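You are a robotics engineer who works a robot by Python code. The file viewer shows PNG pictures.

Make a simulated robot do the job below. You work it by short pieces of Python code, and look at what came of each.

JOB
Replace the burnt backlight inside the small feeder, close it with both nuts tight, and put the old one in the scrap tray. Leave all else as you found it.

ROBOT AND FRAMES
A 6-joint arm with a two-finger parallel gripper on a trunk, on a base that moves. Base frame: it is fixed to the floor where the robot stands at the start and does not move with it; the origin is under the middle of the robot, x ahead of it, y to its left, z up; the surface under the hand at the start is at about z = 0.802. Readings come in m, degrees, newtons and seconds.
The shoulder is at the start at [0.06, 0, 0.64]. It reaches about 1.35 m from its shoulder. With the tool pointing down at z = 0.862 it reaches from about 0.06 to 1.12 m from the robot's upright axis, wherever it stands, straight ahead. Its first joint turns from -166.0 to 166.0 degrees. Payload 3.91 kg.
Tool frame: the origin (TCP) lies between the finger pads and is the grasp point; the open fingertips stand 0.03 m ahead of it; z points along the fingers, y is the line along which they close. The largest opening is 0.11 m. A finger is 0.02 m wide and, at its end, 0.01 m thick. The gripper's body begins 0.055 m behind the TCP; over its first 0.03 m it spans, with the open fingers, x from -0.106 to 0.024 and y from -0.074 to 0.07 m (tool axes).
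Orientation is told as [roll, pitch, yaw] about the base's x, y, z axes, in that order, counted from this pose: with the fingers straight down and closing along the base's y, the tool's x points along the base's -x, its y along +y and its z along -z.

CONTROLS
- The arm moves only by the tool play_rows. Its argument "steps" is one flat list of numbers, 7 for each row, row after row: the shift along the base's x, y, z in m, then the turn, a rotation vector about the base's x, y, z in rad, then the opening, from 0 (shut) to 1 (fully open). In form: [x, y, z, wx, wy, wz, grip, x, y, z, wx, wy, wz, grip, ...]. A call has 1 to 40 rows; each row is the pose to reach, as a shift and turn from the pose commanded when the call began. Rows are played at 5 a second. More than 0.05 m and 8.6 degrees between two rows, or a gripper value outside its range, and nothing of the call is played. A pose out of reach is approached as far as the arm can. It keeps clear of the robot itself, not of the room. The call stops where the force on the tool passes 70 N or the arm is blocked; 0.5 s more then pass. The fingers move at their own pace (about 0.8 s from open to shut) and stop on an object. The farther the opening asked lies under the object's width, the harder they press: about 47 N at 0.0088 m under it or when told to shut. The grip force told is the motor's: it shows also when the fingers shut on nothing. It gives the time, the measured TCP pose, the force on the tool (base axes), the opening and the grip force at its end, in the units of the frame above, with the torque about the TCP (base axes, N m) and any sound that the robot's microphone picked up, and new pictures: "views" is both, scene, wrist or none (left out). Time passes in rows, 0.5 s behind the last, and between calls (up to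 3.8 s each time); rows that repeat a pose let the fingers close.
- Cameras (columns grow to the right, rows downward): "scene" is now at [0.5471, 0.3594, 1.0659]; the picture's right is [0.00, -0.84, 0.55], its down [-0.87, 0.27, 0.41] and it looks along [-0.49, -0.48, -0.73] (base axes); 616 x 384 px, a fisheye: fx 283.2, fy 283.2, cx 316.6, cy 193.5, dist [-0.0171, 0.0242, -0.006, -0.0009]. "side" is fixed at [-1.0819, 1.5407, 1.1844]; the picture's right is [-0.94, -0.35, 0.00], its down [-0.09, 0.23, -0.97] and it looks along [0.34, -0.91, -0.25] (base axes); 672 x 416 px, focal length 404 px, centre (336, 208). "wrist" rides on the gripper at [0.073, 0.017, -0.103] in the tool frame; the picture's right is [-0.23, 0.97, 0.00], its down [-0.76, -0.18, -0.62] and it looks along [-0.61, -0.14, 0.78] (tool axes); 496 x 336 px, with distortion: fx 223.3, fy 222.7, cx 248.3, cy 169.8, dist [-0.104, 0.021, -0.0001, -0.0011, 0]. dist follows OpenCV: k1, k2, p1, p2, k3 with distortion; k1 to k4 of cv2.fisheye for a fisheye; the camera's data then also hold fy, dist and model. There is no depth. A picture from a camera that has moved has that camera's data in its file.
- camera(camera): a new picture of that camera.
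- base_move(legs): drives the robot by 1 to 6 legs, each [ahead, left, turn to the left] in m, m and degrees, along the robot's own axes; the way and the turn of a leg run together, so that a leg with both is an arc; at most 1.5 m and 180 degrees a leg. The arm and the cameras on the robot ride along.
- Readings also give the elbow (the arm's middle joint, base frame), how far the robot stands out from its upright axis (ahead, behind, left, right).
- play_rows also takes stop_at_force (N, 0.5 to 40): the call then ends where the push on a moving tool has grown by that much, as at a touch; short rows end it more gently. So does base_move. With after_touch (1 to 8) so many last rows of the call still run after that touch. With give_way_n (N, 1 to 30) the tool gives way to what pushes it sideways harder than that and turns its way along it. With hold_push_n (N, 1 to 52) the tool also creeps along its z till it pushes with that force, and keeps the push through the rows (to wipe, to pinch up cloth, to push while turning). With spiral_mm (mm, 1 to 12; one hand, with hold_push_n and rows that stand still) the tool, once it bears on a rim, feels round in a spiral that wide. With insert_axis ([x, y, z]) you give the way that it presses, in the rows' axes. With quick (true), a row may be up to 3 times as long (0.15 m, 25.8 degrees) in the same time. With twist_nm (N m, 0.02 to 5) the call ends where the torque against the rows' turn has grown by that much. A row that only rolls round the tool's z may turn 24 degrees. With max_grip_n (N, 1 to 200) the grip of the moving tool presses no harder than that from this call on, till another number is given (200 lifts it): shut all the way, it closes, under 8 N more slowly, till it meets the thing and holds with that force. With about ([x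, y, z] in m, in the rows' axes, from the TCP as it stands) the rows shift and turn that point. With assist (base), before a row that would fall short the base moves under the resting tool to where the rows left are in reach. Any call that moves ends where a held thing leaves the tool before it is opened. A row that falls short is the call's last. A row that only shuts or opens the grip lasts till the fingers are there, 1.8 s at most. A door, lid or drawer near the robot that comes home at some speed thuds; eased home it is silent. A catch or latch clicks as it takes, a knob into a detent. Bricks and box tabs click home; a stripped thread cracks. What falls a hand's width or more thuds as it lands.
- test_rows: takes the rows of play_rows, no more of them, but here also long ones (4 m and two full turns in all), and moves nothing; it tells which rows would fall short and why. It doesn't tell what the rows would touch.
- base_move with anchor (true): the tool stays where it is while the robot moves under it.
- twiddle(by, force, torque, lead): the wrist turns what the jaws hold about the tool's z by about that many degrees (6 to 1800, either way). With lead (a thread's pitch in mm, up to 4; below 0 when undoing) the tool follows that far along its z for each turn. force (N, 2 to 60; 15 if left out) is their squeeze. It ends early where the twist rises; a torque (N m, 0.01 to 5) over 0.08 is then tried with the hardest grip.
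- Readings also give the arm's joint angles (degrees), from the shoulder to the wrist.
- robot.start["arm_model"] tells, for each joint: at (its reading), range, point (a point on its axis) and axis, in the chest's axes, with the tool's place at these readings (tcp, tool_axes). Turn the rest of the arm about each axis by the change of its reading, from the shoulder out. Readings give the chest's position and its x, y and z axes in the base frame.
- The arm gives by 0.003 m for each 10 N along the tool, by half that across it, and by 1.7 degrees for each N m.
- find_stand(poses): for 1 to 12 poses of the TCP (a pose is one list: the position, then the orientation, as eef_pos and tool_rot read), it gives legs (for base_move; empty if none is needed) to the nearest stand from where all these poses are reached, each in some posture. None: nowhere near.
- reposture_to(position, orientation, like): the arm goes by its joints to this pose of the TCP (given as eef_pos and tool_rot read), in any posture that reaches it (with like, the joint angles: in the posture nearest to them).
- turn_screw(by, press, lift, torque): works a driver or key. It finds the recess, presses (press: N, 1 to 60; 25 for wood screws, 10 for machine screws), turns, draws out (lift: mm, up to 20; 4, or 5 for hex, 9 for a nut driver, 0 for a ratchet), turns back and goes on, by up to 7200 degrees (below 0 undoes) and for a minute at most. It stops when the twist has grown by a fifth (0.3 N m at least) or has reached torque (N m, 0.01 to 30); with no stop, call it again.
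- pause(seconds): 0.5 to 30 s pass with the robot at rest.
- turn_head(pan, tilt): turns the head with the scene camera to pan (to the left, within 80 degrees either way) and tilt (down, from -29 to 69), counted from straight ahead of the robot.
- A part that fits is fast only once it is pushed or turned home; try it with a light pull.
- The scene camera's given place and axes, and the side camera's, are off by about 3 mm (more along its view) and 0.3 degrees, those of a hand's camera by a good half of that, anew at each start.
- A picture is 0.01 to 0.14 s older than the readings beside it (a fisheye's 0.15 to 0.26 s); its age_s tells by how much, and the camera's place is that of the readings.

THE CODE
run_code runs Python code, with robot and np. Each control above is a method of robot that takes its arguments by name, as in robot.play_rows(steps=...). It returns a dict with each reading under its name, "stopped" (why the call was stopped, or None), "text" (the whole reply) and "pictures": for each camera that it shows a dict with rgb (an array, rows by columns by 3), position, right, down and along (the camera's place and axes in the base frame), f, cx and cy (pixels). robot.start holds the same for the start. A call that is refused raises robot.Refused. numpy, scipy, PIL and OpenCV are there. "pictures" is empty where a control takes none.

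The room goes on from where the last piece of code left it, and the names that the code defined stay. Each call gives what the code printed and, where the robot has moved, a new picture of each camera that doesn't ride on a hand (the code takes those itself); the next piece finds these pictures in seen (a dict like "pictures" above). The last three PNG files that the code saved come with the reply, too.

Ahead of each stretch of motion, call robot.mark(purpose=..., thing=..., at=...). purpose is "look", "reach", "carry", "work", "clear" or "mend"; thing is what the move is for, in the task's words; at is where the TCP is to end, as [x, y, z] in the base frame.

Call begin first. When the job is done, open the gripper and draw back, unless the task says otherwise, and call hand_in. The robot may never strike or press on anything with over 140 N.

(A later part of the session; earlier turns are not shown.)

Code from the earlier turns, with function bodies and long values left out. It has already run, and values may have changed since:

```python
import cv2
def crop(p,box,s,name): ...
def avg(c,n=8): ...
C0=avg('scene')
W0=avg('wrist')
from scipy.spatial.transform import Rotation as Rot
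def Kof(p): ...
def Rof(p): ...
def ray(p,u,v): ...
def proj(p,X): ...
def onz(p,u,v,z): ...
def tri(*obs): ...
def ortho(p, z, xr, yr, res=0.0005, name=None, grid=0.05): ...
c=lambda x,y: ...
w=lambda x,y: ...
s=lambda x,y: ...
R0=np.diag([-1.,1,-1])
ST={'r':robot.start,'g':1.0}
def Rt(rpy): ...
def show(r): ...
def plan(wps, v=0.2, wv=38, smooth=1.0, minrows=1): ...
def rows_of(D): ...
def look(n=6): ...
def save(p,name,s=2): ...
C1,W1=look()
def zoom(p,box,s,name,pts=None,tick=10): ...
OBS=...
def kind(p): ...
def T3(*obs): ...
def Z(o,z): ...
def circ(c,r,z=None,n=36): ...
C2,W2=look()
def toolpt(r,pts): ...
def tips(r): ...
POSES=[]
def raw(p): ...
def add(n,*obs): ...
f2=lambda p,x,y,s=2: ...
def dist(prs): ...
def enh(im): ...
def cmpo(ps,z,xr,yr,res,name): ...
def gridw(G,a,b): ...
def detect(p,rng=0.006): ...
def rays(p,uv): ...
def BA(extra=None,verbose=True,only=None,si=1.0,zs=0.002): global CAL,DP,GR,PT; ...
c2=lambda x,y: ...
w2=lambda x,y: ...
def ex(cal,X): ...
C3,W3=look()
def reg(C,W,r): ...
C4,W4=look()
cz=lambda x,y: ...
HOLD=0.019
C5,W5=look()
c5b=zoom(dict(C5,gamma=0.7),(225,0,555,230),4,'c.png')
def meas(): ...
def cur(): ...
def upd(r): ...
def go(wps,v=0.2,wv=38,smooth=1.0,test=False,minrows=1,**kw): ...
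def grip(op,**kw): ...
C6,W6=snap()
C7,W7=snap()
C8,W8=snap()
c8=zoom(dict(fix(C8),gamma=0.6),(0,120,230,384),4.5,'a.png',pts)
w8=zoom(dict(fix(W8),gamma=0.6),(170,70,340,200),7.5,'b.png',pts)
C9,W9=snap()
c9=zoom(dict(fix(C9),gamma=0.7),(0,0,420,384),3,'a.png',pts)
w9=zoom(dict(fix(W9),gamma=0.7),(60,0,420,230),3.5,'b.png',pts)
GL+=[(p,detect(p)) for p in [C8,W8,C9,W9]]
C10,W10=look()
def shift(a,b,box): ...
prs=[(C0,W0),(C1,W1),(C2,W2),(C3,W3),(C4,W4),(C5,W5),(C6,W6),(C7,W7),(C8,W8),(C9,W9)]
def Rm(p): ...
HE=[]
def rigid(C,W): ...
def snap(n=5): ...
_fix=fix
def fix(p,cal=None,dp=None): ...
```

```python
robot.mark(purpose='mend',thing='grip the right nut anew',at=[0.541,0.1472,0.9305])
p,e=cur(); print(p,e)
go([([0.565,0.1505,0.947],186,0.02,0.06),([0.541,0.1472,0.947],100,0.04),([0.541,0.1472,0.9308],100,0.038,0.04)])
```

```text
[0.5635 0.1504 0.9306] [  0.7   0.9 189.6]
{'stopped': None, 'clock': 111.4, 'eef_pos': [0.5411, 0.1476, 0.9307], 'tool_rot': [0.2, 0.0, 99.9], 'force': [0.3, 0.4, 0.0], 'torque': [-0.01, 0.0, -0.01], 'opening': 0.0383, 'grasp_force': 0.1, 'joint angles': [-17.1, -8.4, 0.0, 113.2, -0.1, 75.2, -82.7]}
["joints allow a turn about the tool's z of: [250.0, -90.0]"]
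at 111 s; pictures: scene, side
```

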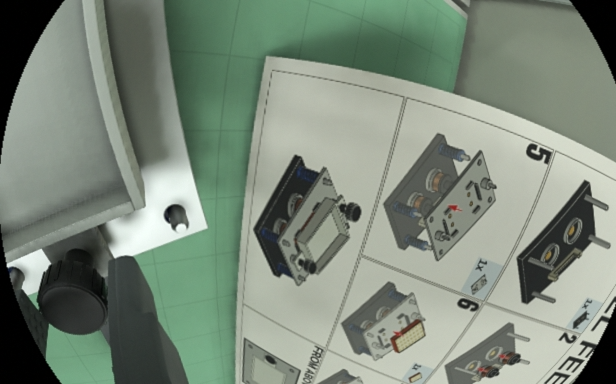

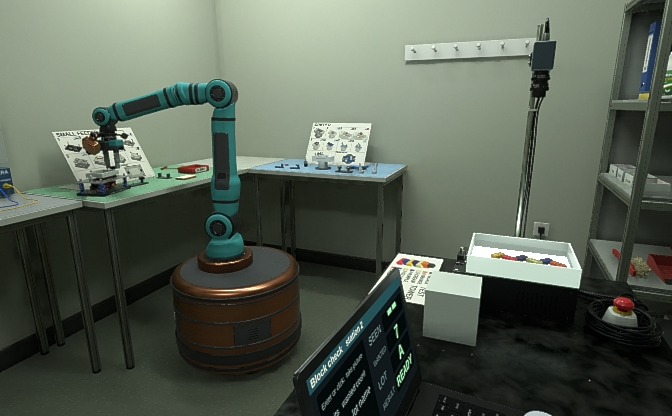

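```python
C11,W11=snap()
nB=np.array([0.541,0.1472,0.9095])
pts=np.r_[circ(nB,0.013),[PT[k] for k in ['t3n','post3n','pp3']]]
c11=zoom(dict(fix(C11),gamma=0.6),(0,120,230,384),4.5,'a.png',pts)
w11=zoom(dict(fix(W11),gamma=0.6),(160,60,340,200),7,'b.png',pts)
```

```text
tcp est {'eef_pos': array([0.54  , 0.1473, 0.9308]), 'tool_rot': array([ 0.1883,  0.0762, 99.9108])}
at 111 s; pictures: a.png, b.png
```

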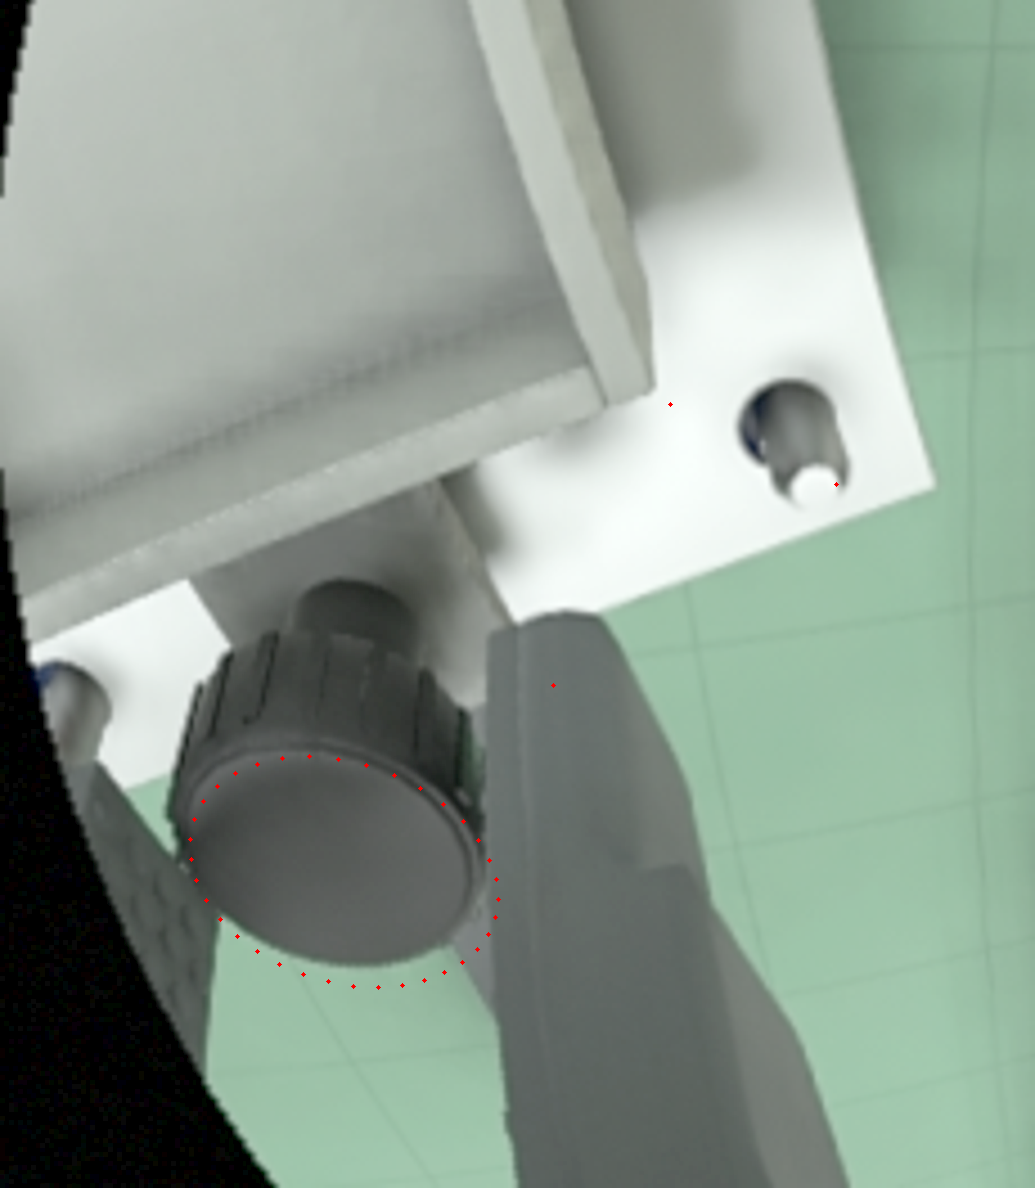

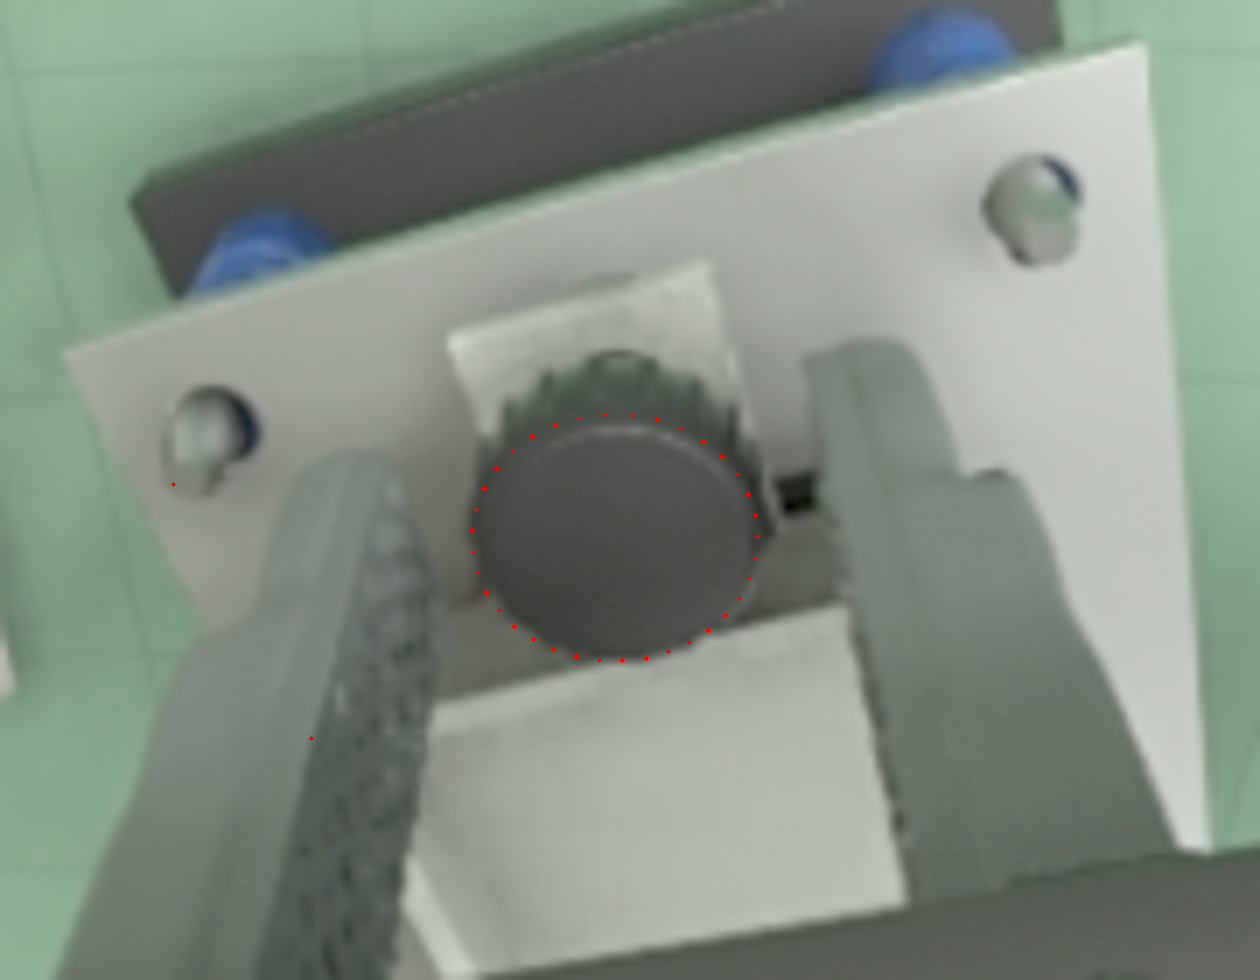

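```python
nb=T3(c11(331,854),w11(620,541)); print(nb, nb[0]-POSES[-1]['eef_pos'])
robot.mark(purpose='work',thing='undo the right nut',at=[0.541,0.1472,0.936])
r=upd(robot.twiddle(by=-1800,force=20,torque=1.0,lead=-1.0)); ST['g']=r['opening']/0.11
C12,W12=snap(); r12=r
c12=zoom(dict(fix(C12),gamma=0.6),(0,0,420,384),3,'a.png',pts)
w12=zoom(dict(fix(W12),gamma=0.6),(60,0,420,230),3.5,'b.png',pts)
```

```text
(array([0.5404, 0.1482, 0.9074]), [0.0002, 0.0002]) [ 0.0004  0.0009 -0.0234]
{'stopped': None, 'clock': 173.2, 'eef_pos': [0.541, 0.1463, 0.9345], 'tool_rot': [0.1, 0.2, 170.4], 'force': [0.2, -0.1, -0.6], 'torque': [-0.01, -0.01, 0.0], 'opening': 0.0408, 'grasp_force': 0.2, 'joint angles': [-17.1, -8.5, 0.0, 112.9, -0.2, 75.4, -153.2]}
['mean force: [-0.07, 0.47, -1.05]', 'fingers rolled: -1330.0', 'strokes: 8']
tcp est {'eef_pos': array([0.541 , 0.1464, 0.9349]), 'tool_rot': array([  0.144 ,   0.1584, 170.3439])}
at 173 s; pictures: scene, side, a.png, b.png
```

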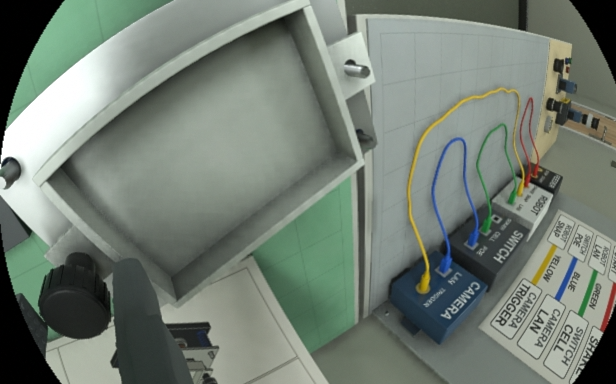

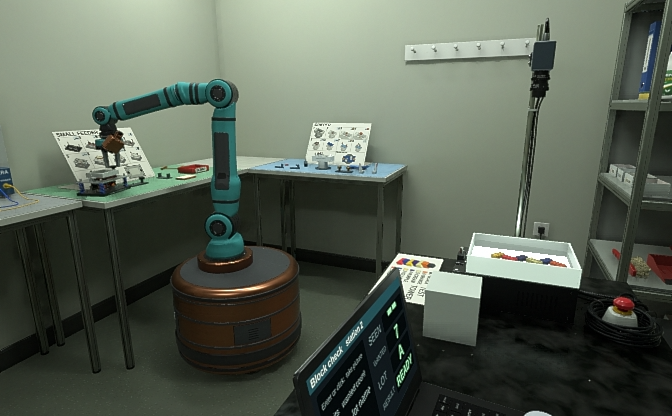

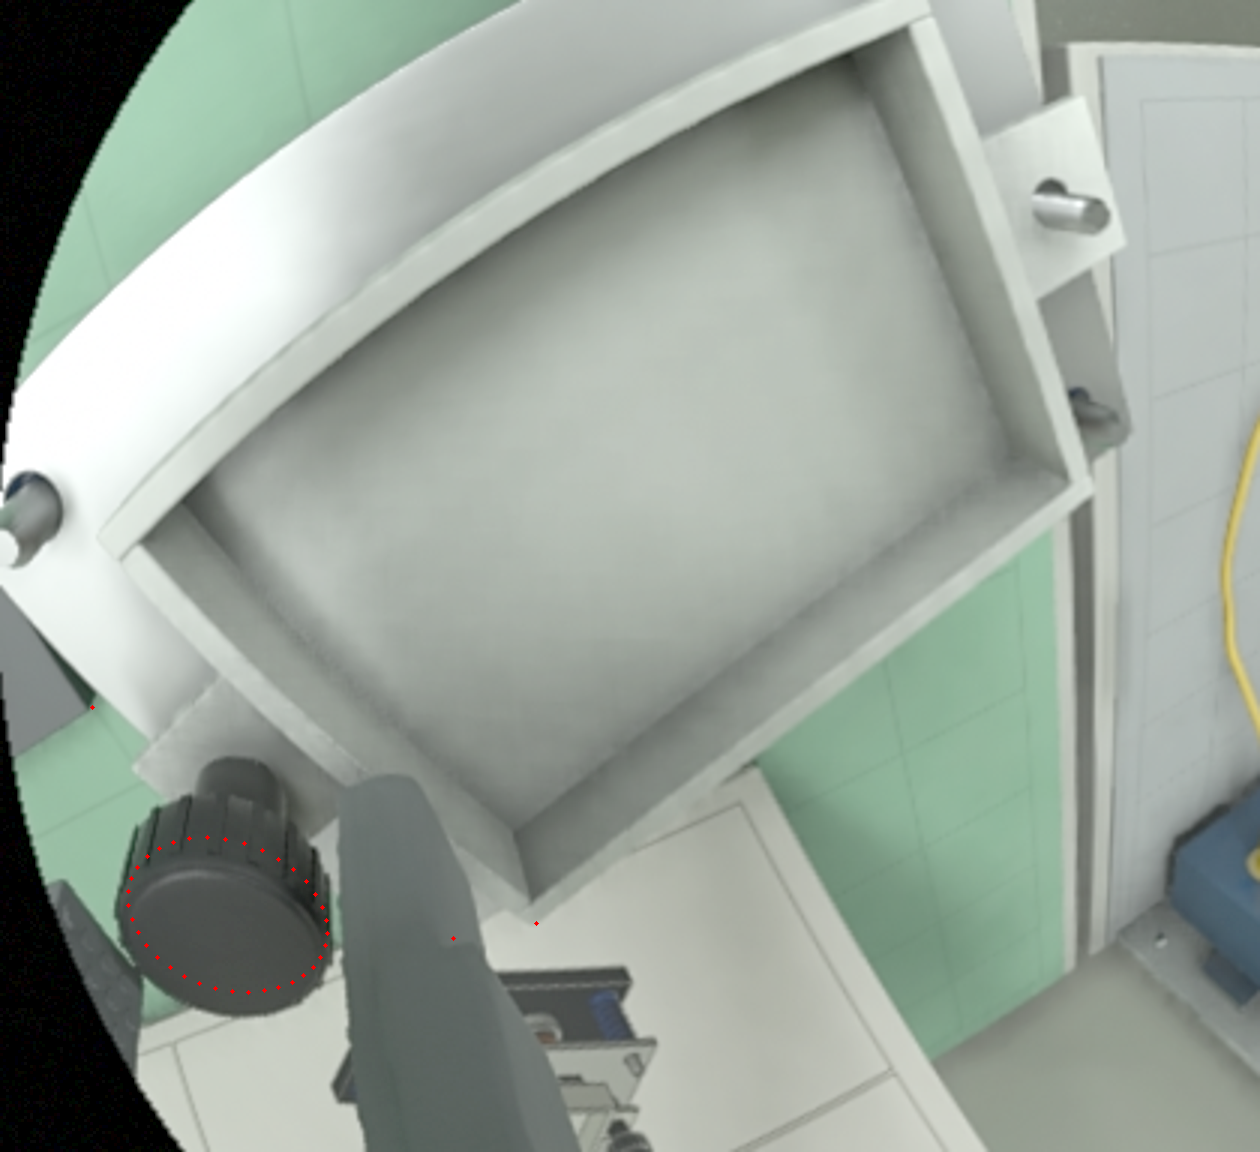

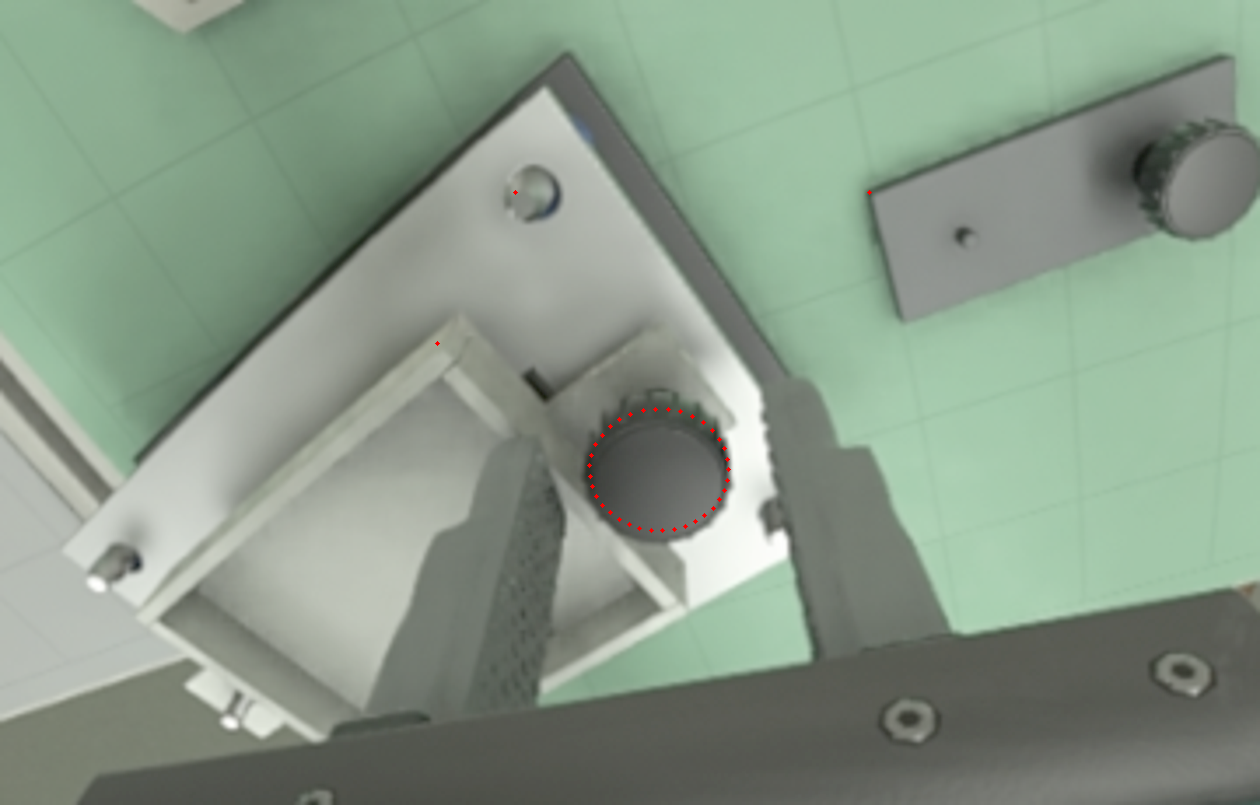

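```python
print('nut',T3(c12(229,941),w12(660,484)))
print('t3',T3(c12(530,924),w12(448,343)),'t2',T3(c12(98,540),w12(686,608)),'t4',T3(c12(1094,493),w12(134,618)),'studA',T3(c12(1099,216),w12(229,720)))
r=upd(robot.twiddle(by=-640,force=20,torque=1.0,lead=-1.0)); ST['g']=r['opening']/0.11
C13,W13=snap(); r13=r
c13=zoom(dict(fix(C13),gamma=0.6),(0,0,420,384),3,'a.png',pts)
w13=zoom(dict(fix(W13),gamma=0.6),(60,0,420,230),3.5,'b.png',pts)
```

```text
nut (array([0.5408, 0.1475, 0.9131]), [0.0004, 0.0004])
t3 (array([0.5755, 0.1757, 0.8969]), [0.0006, 0.0006]) t2 (array([0.4986, 0.1577, 0.8975]), [0.0004, 0.0004]) t4 (array([0.5492, 0.2822, 0.8986]), [0.0001, 0.0001]) studA (array([0.5075, 0.2921, 0.8931]), [0.0001, 0.0001])
{'stopped': 'it has come off its thread and is still held', 'clock': 185.2, 'eef_pos': [0.5408, 0.1468, 0.9399], 'tool_rot': [0.1, -0.1, 160.1], 'force': [0.3, -0.6, -0.7], 'torque': [0.02, 0.0, 0.0], 'opening': 0.0254, 'grasp_force': 17.5, 'joint angles': [-17.0, -8.5, 0.0, 112.4, 0.0, 76.1, -143.1]}
['fingers rolled: -170.0', 'strokes: 2', 'stopped: it has come off its thread and is still held']
tcp est {'eef_pos': array([0.5408, 0.1469, 0.9406]), 'tool_rot': array([  0.0705,  -0.0696, 160.0811])}
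at 185 s; pictures: scene, side, a.png, b.png
```

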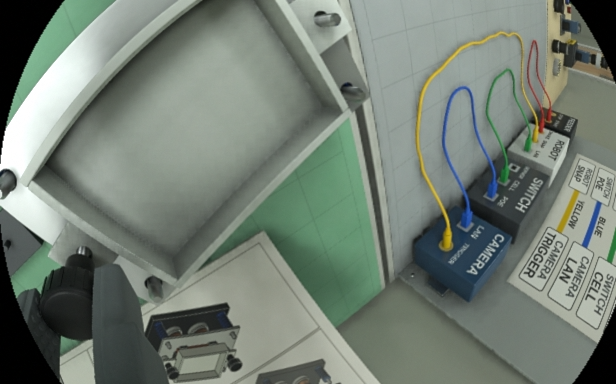

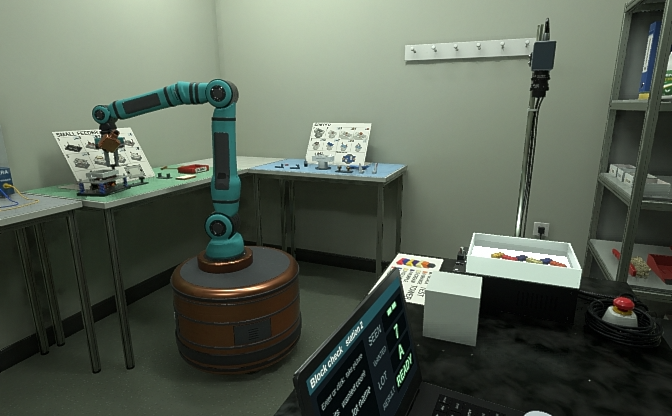

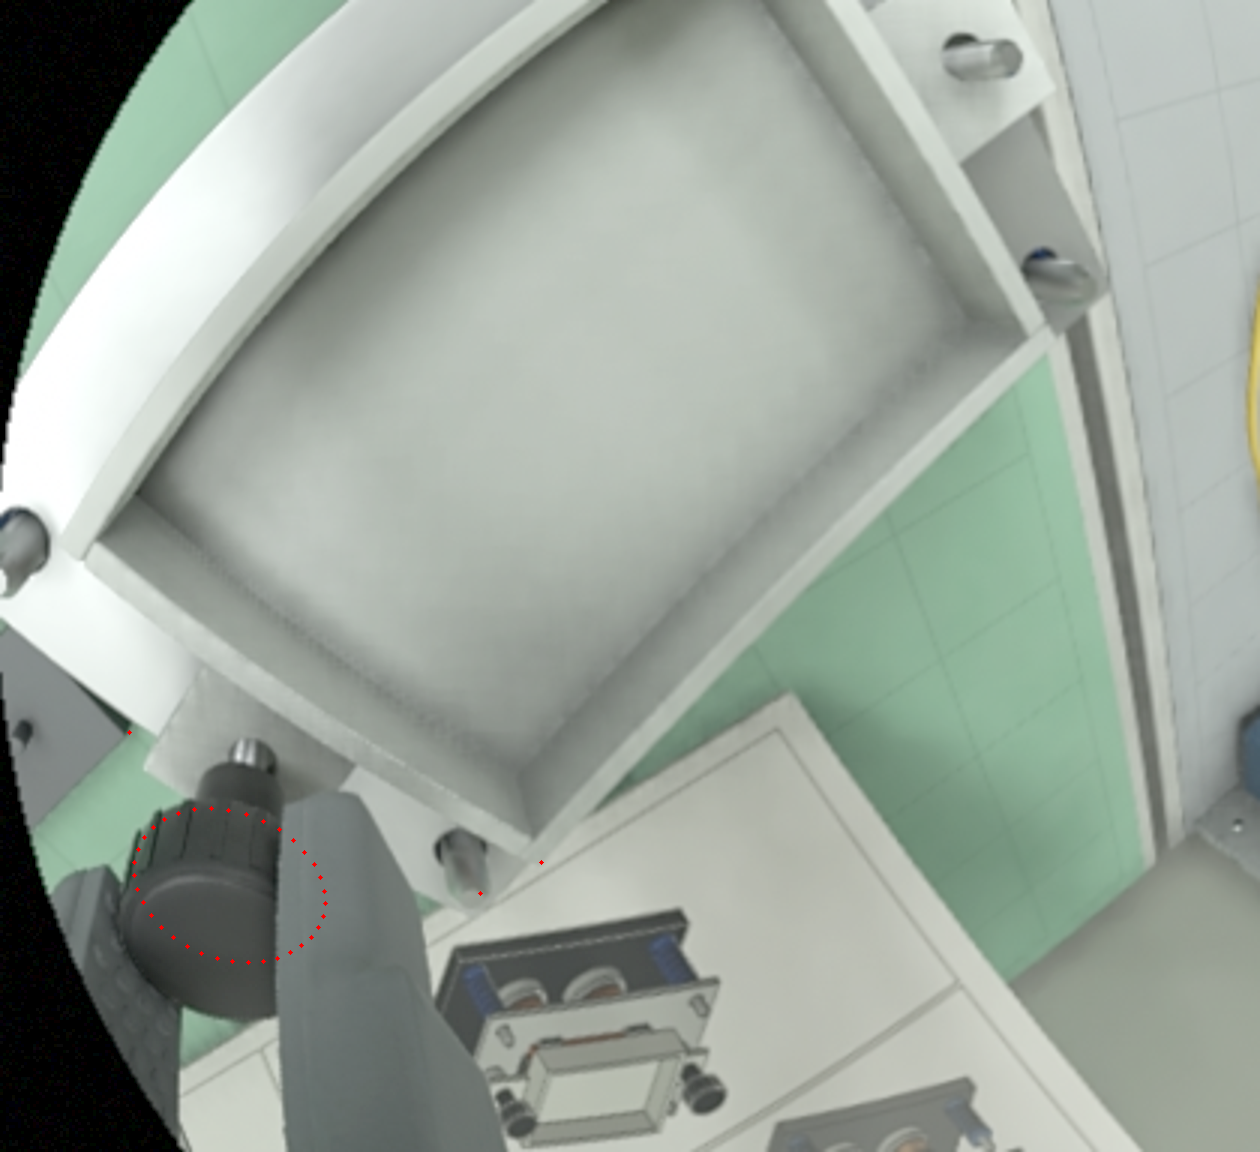

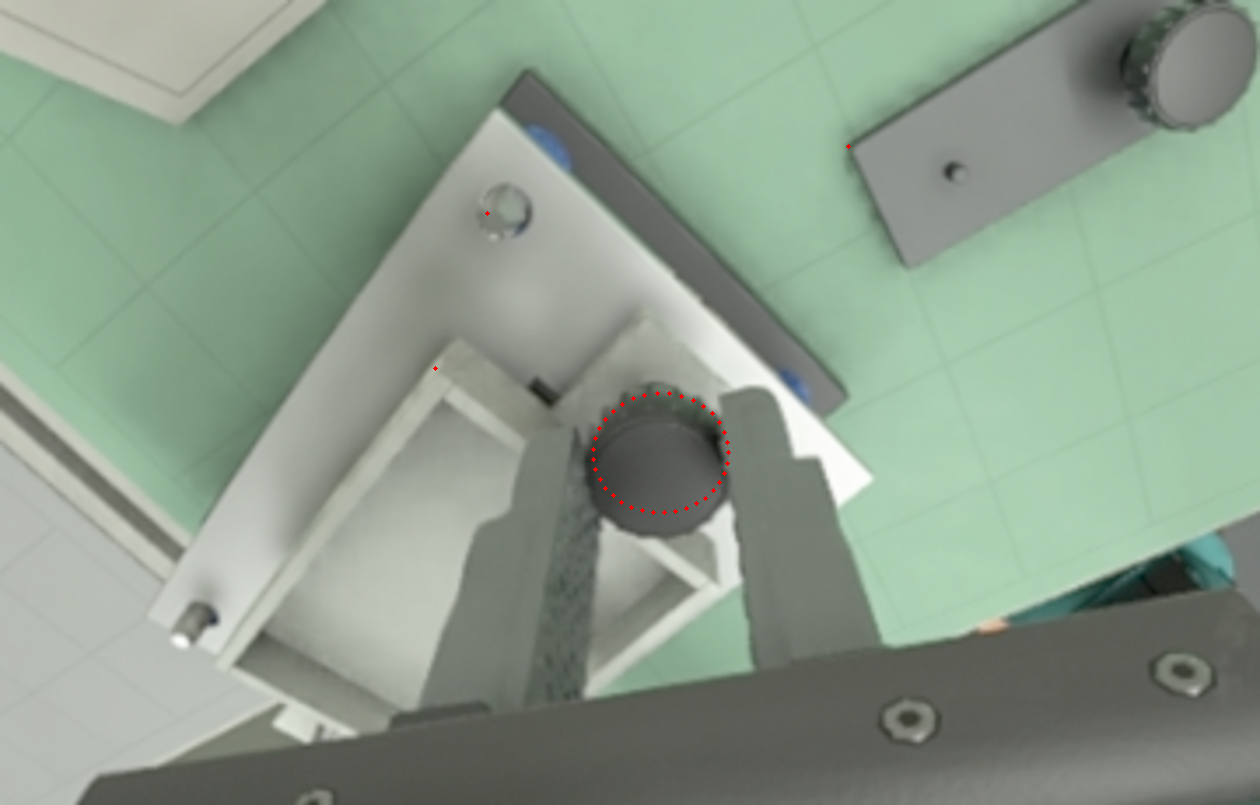

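```python
h=T3(c13(224,943),w13(659,478)); print(h,h[0]-POSES[-1]['eef_pos'])
print('t3',T3(c13(534,861),w13(442,366)),'t2',T3(c13(60,540),w13(721,592)),'t4',T3(c13(1058,336),w13(211,663)))
ST['g']=HOLD/0.11
p,e=cur()
robot.mark(purpose='carry',thing='right nut to the pin plate',at=[0.5264,0.06,0.857])
go([([p[0],p[1],0.952],e,HOLD,0.04),([p[0],p[1],0.975],161,HOLD,0.1),([0.5264,0.06,0.975],170,HOLD),([0.5264,0.06,0.90],170,HOLD),([0.5264,0.06,0.869],170,HOLD,0.06)],max_grip_n=30)
C14,W14=snap()
hh=POSES[-1]['eef_pos']+h[0]-POSES[-2]['eef_pos']
pts=np.r_[circ(hh,0.0065,hh[2]-0.028,n=16),circ(PT['pin2'],.002,n=8),[PT[k] for k in ['pp1','pp2','pp3']]]
zoom(dict(fix(C14),gamma=0.55),(0,115,250,355),5,'a.png',pts)
zoom(dict(fix(W14),gamma=0.55),(190,50,340,170),8,'b.png',pts);
```

```text
(array([0.5412, 0.1472, 0.9183]), [0.0002, 0.0002]) [ 0.0004  0.0003 -0.0223]
t3 (array([0.5757, 0.176 , 0.8965]), [0.0001, 0.0001]) t2 (array([0.4977, 0.1584, 0.8986]), [0.0001, 0.0001]) t4 (array([0.5496, 0.2851, 0.8965]), [0.0002, 0.0002])
{'stopped': None, 'clock': 188.0, 'eef_pos': [0.5264, 0.0594, 0.8699], 'tool_rot': [-0.1, 0.0, 170.2], 'force': [0.7, -0.1, -0.4], 'torque': [0.0, 0.02, 0.02], 'opening': 0.0254, 'grasp_force': 27.1, 'joint angles': [-7.3, -10.2, 0.0, 121.4, 0.1, 68.5, -162.9]}
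["joints allow a turn about the tool's z of: [330.0, -10.0]"]
tcp est {'eef_pos': array([0.5265, 0.06  , 0.8703]), 'tool_rot': array([ -0.1101,   0.0202, 170.1274])}
at 188 s; pictures: scene, side, a.png, b.png
```

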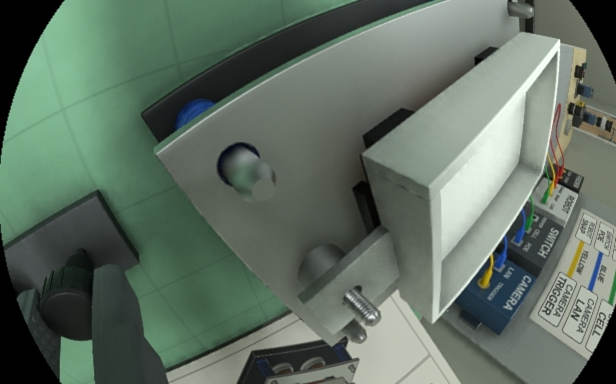

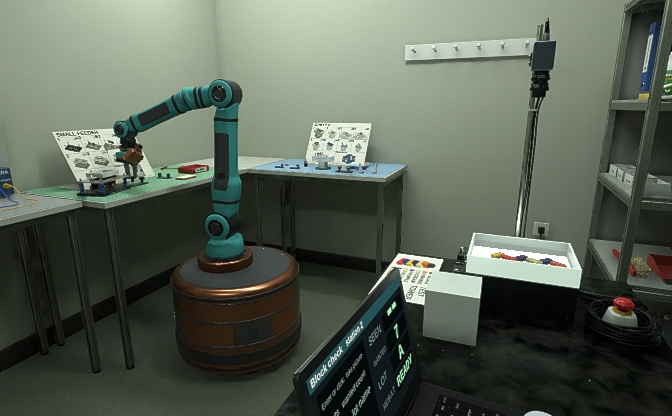

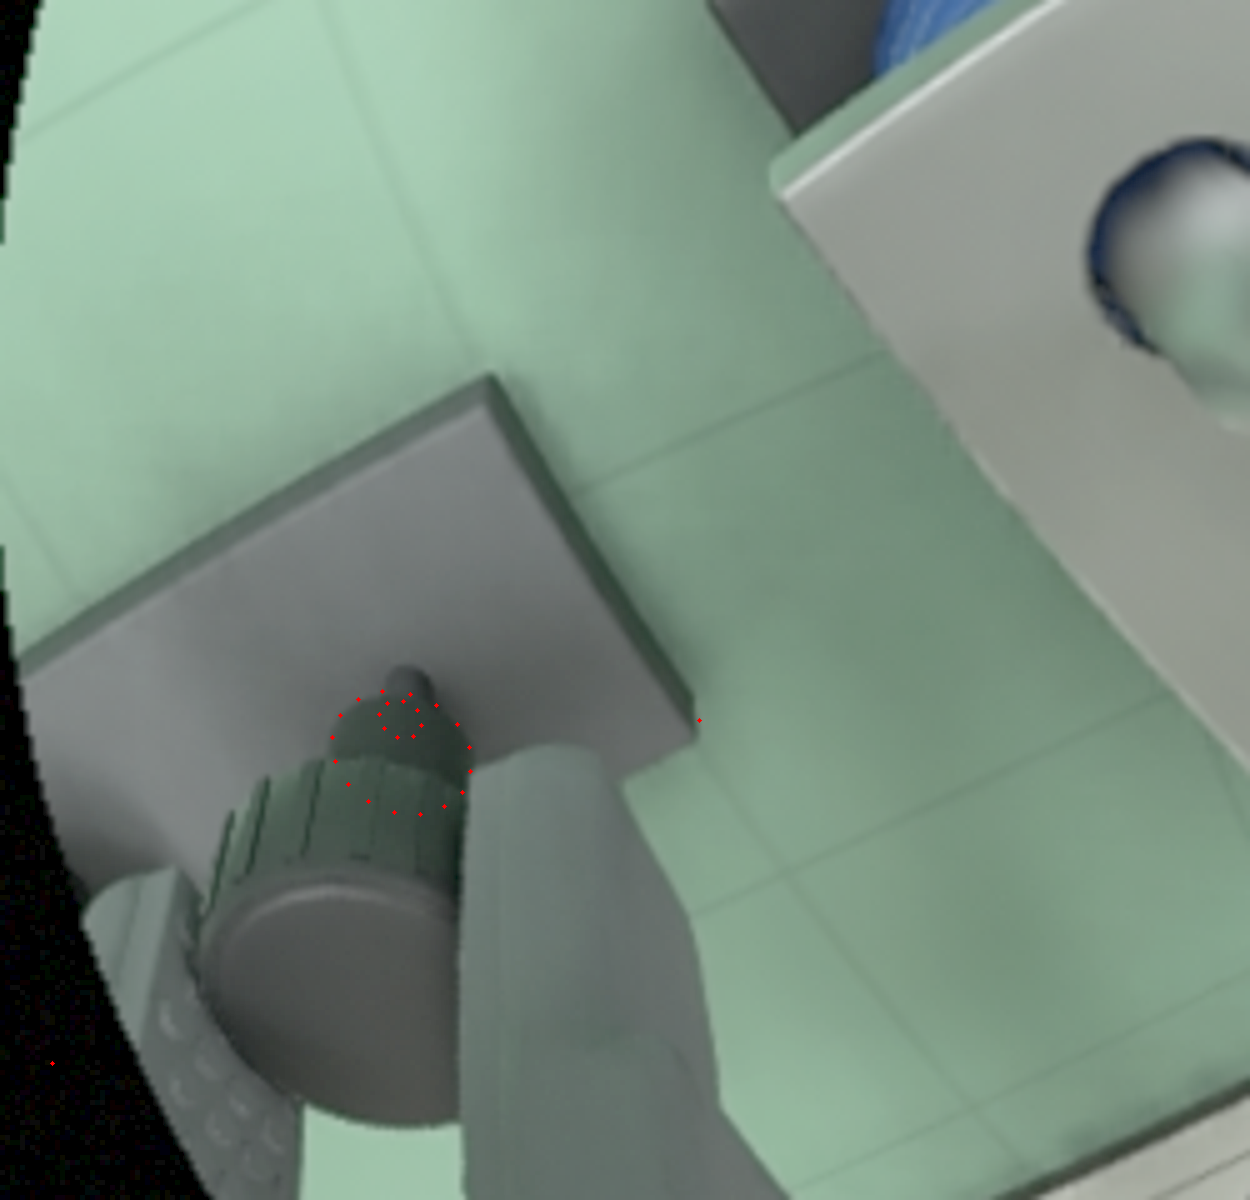

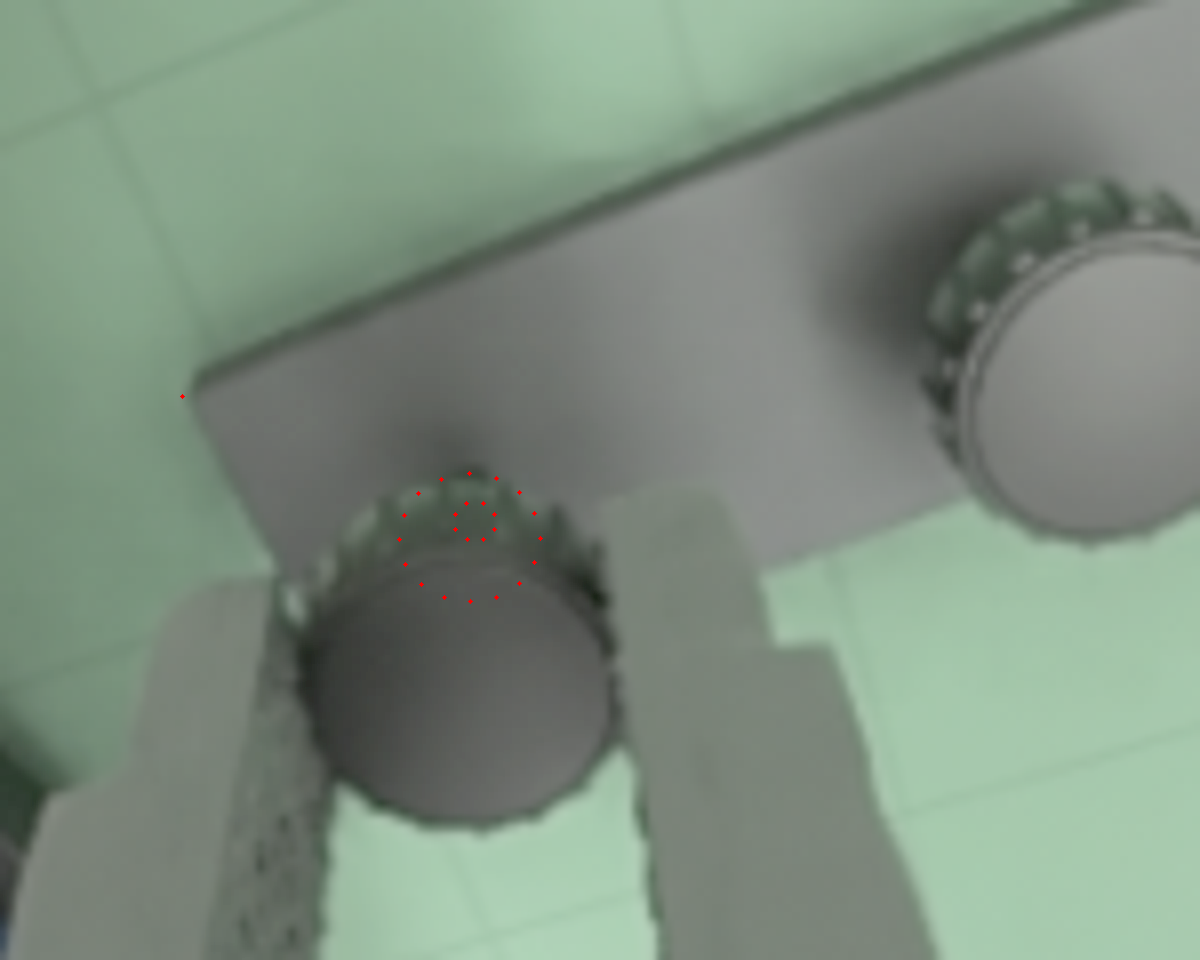

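```python
r=go([([0.5265,0.0597,0.854],170,HOLD)],v=0.012,stop_at_force=4)
PINB=meas()[0].copy()
if PINB[2]<0.861:
    robot.mark(purpose='clear',thing='right nut on its pin',at=[0.5265,0.06,0.92])
    grip(0.038)
    robot.mark(purpose='reach',thing='tray of the feeder',at=[0.524,0.2205,0.909])
    go([([0.5265,0.06,0.91],170,0.038,0.12),([0.526,0.08,0.96],160,0.06),([0.524,0.2205,0.96],105,0.1),([0.524,0.2205,0.94],103.2,0.1,0.08)])
```

```text
{'stopped': "stopped in row 8: the force on the tool changed by as much as was asked; the commanded pose now lies on the row's line, as far along as the tool got", 'clock': 190.1, 'eef_pos': [0.5255, 0.0609, 0.8581], 'tool_rot': [-0.1, 0.1, 170.2], 'force': [0.8, -0.8, 0.5], 'torque': [-0.06, 0.01, 0.03], 'opening': 0.0254, 'grasp_force': 27.4, 'joint angles': [-7.4, -9.9, 0.0, 122.5, 0.0, 67.1, -162.8]}
["joints allow a turn about the tool's z of: [330.0, -10.0]", "stopped in row 8: the force on the tool changed by as much as was asked; the commanded pose now lies on the row's line, as far along as the tool got"]
{'stopped': None, 'clock': 190.7, 'eef_pos': [0.5268, 0.0603, 0.857], 'tool_rot': [0.0, 0.1, 170.2], 'force': [0.3, 0.3, 0.8], 'torque': [-0.01, 0.02, -0.01], 'opening': 0.0383, 'grasp_force': 0.1, 'joint angles': [-7.4, -9.8, 0.0, 122.4, 0.0, 67.2, -162.8]}
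['mean force: [0.29, -0.26, -0.07]', "joints allow a turn about the tool's z of: [330.0, -10.0]"]
{'stopped': None, 'clock': 194.0, 'eef_pos': [0.523, 0.2208, 0.941], 'tool_rot': [0.1, 0.0, 103.0], 'force': [0.7, -0.1, 1.2], 'torque': [0.0, -0.02, -0.01], 'opening': 0.0995, 'grasp_force': 0.0, 'joint angles': [-25.5, -7.5, 0.0, 111.4, -0.1, 76.1, -77.6]}
["joints allow a turn about the tool's z of: [250.0, -90.0]"]
at 194 s; pictures: scene, side
```

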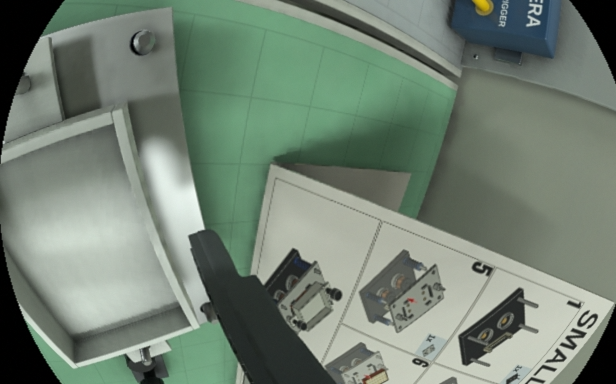

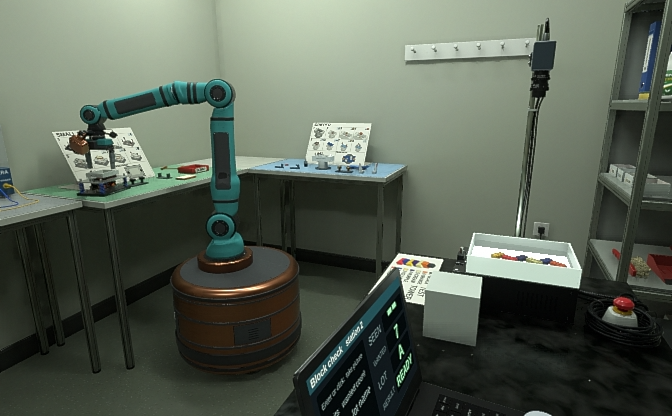

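```python
C15,W15=snap()
def rect(cx,cy,a,w,l,z):
    a=np.radians(a); u=np.array([np.cos(a),np.sin(a)]); v=np.array([-np.sin(a),np.cos(a)])
    return np.array([[*(np.array([cx,cy])+su*w/2*u+sv*l/2*v),z] for su,sv in [(-1,1),(-1,-1),(1,-1),(1,1)]])
def edges(R,n=12): return np.concatenate([np.linspace(R[i],R[(i+1)%4],n,endpoint=False) for i in range(4)])
pts=edges(rect(0.524,0.2205,13.2,0.08,0.111,0.897))
zoom(dict(fix(C15),gamma=0.7),(0,0,616,384),2,'a.png',pts)
zoom(dict(fix(W15),gamma=0.7),(0,0,496,336),2.5,'b.png',pts);
```

```text
tcp est {'eef_pos': array([0.5229, 0.2206, 0.9413]), 'tool_rot': array([  0.0514,   0.0151, 103.0563])}
at 194 s; pictures: a.png, b.png
```

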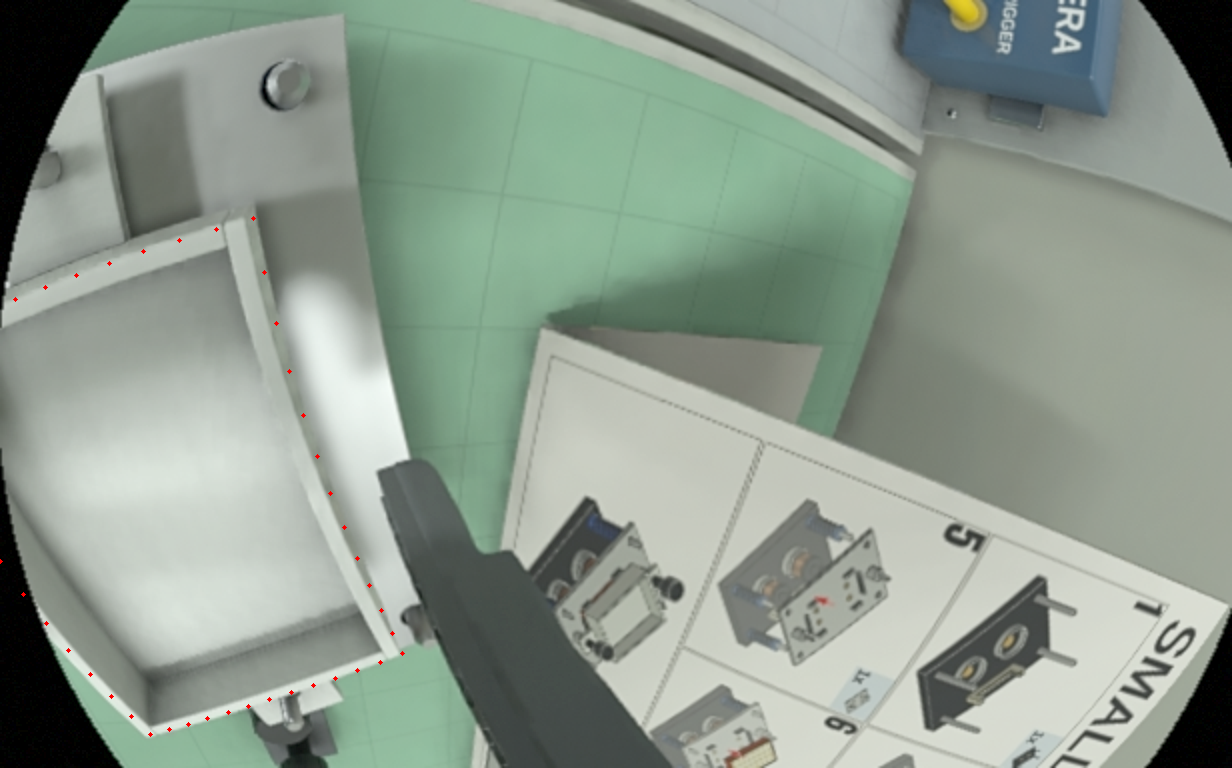

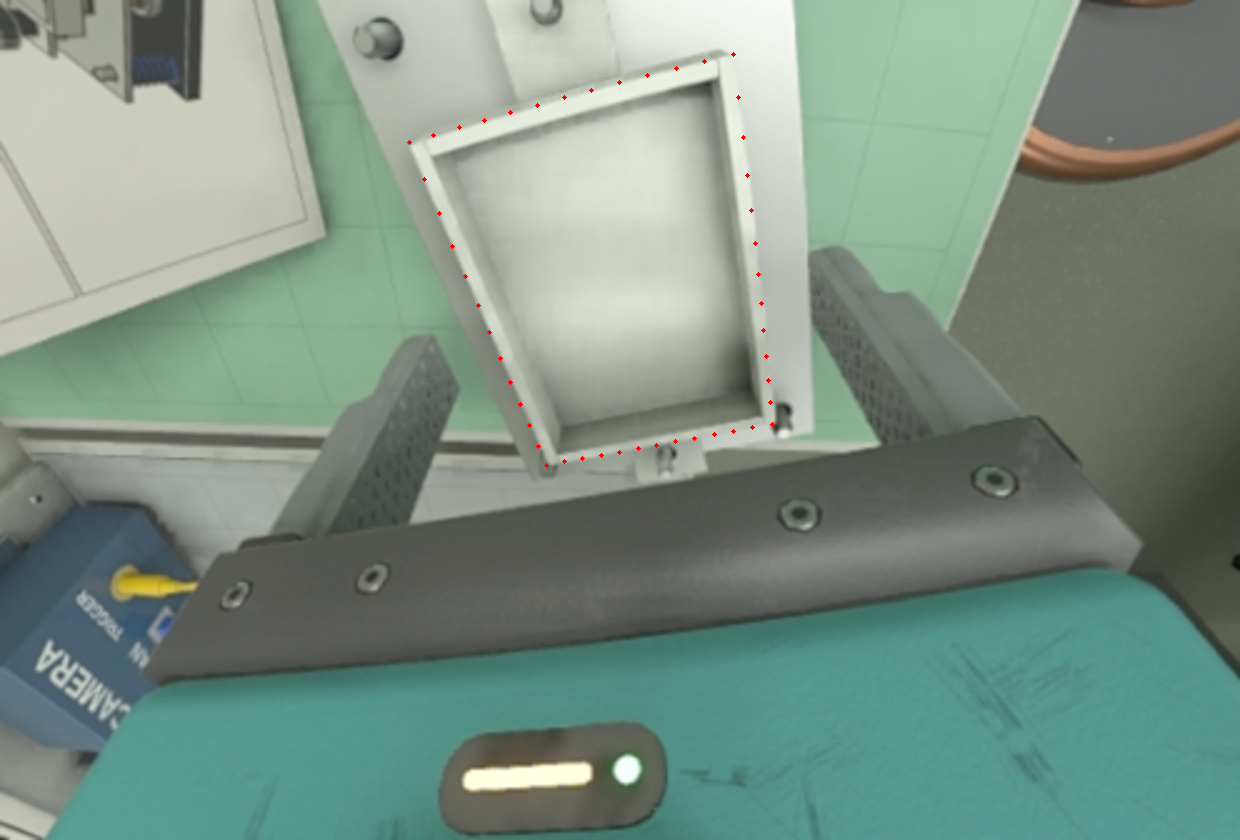

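```python
TR=np.array([0.5237,0.2207,0.909])
go([(TR,103.2,0.094)],v=0.07)
grip(0.07,max_grip_n=25)
C16,W16=snap()
robot.mark(purpose='carry',thing='tray off the feeder to the mat',at=[0.425,0.0,0.836])
go([(TR+[0,0,0.027],103.2,0.07)],v=0.024,stop_at_force=6)
C17,W17=snap()
zoom(dict(fix(C17),gamma=0.7),(0,0,400,384),2.5,'a.png',pts)
zoom(dict(fix(W17),gamma=0.7),(100,0,400,230),4,'b.png',pts);
zoom(dict(fix(W16),gamma=0.7),(100,0,400,230),4,'c.png',pts);
```

```text
{'stopped': None, 'clock': 195.4, 'eef_pos': [0.5226, 0.2215, 0.9094], 'tool_rot': [0.2, 0.1, 103.1], 'force': [-0.2, 0.2, 0.0], 'torque': [-0.02, -0.02, 0.01], 'opening': 0.0937, 'grasp_force': 0.0, 'joint angles': [-25.5, -6.9, 0.0, 114.1, -0.1, 72.8, -77.5]}
["joints allow a turn about the tool's z of: [250.0, -90.0]"]
{'stopped': None, 'clock': 196.5, 'eef_pos': [0.5226, 0.2218, 0.9092], 'tool_rot': [0.1, 0.2, 103.1], 'force': [-0.4, -0.3, 0.5], 'torque': [-0.01, 0.02, -0.01], 'opening': 0.0797, 'grasp_force': 22.3, 'joint angles': [-25.6, -6.9, 0.0, 114.1, -0.2, 72.8, -77.5]}
['mean force: [-0.13, -0.06, 0.25]', "joints allow a turn about the tool's z of: [250.0, -90.0]"]
tcp est {'eef_pos': array([0.523 , 0.2207, 0.9094]), 'tool_rot': array([  0.1196,   0.1878, 103.0924])}
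{'stopped': None, 'clock': 199.2, 'eef_pos': [0.524, 0.2203, 0.936], 'tool_rot': [0.1, 0.1, 103.1], 'force': [-0.1, 0.6, -1.2], 'torque': [0.0, -0.02, 0.03], 'opening': 0.0797, 'grasp_force': 23.0, 'joint angles': [-25.4, -7.4, 0.0, 111.7, -0.1, 75.6, -77.6]}
["joints allow a turn about the tool's z of: [250.0, -90.0]"]
tcp est {'eef_pos': array([0.5239, 0.2198, 0.9361]), 'tool_rot': array([  0.1203,   0.1421, 103.0847])}
at 199 s; pictures: scene, side, a.png, b.png, c.png
```

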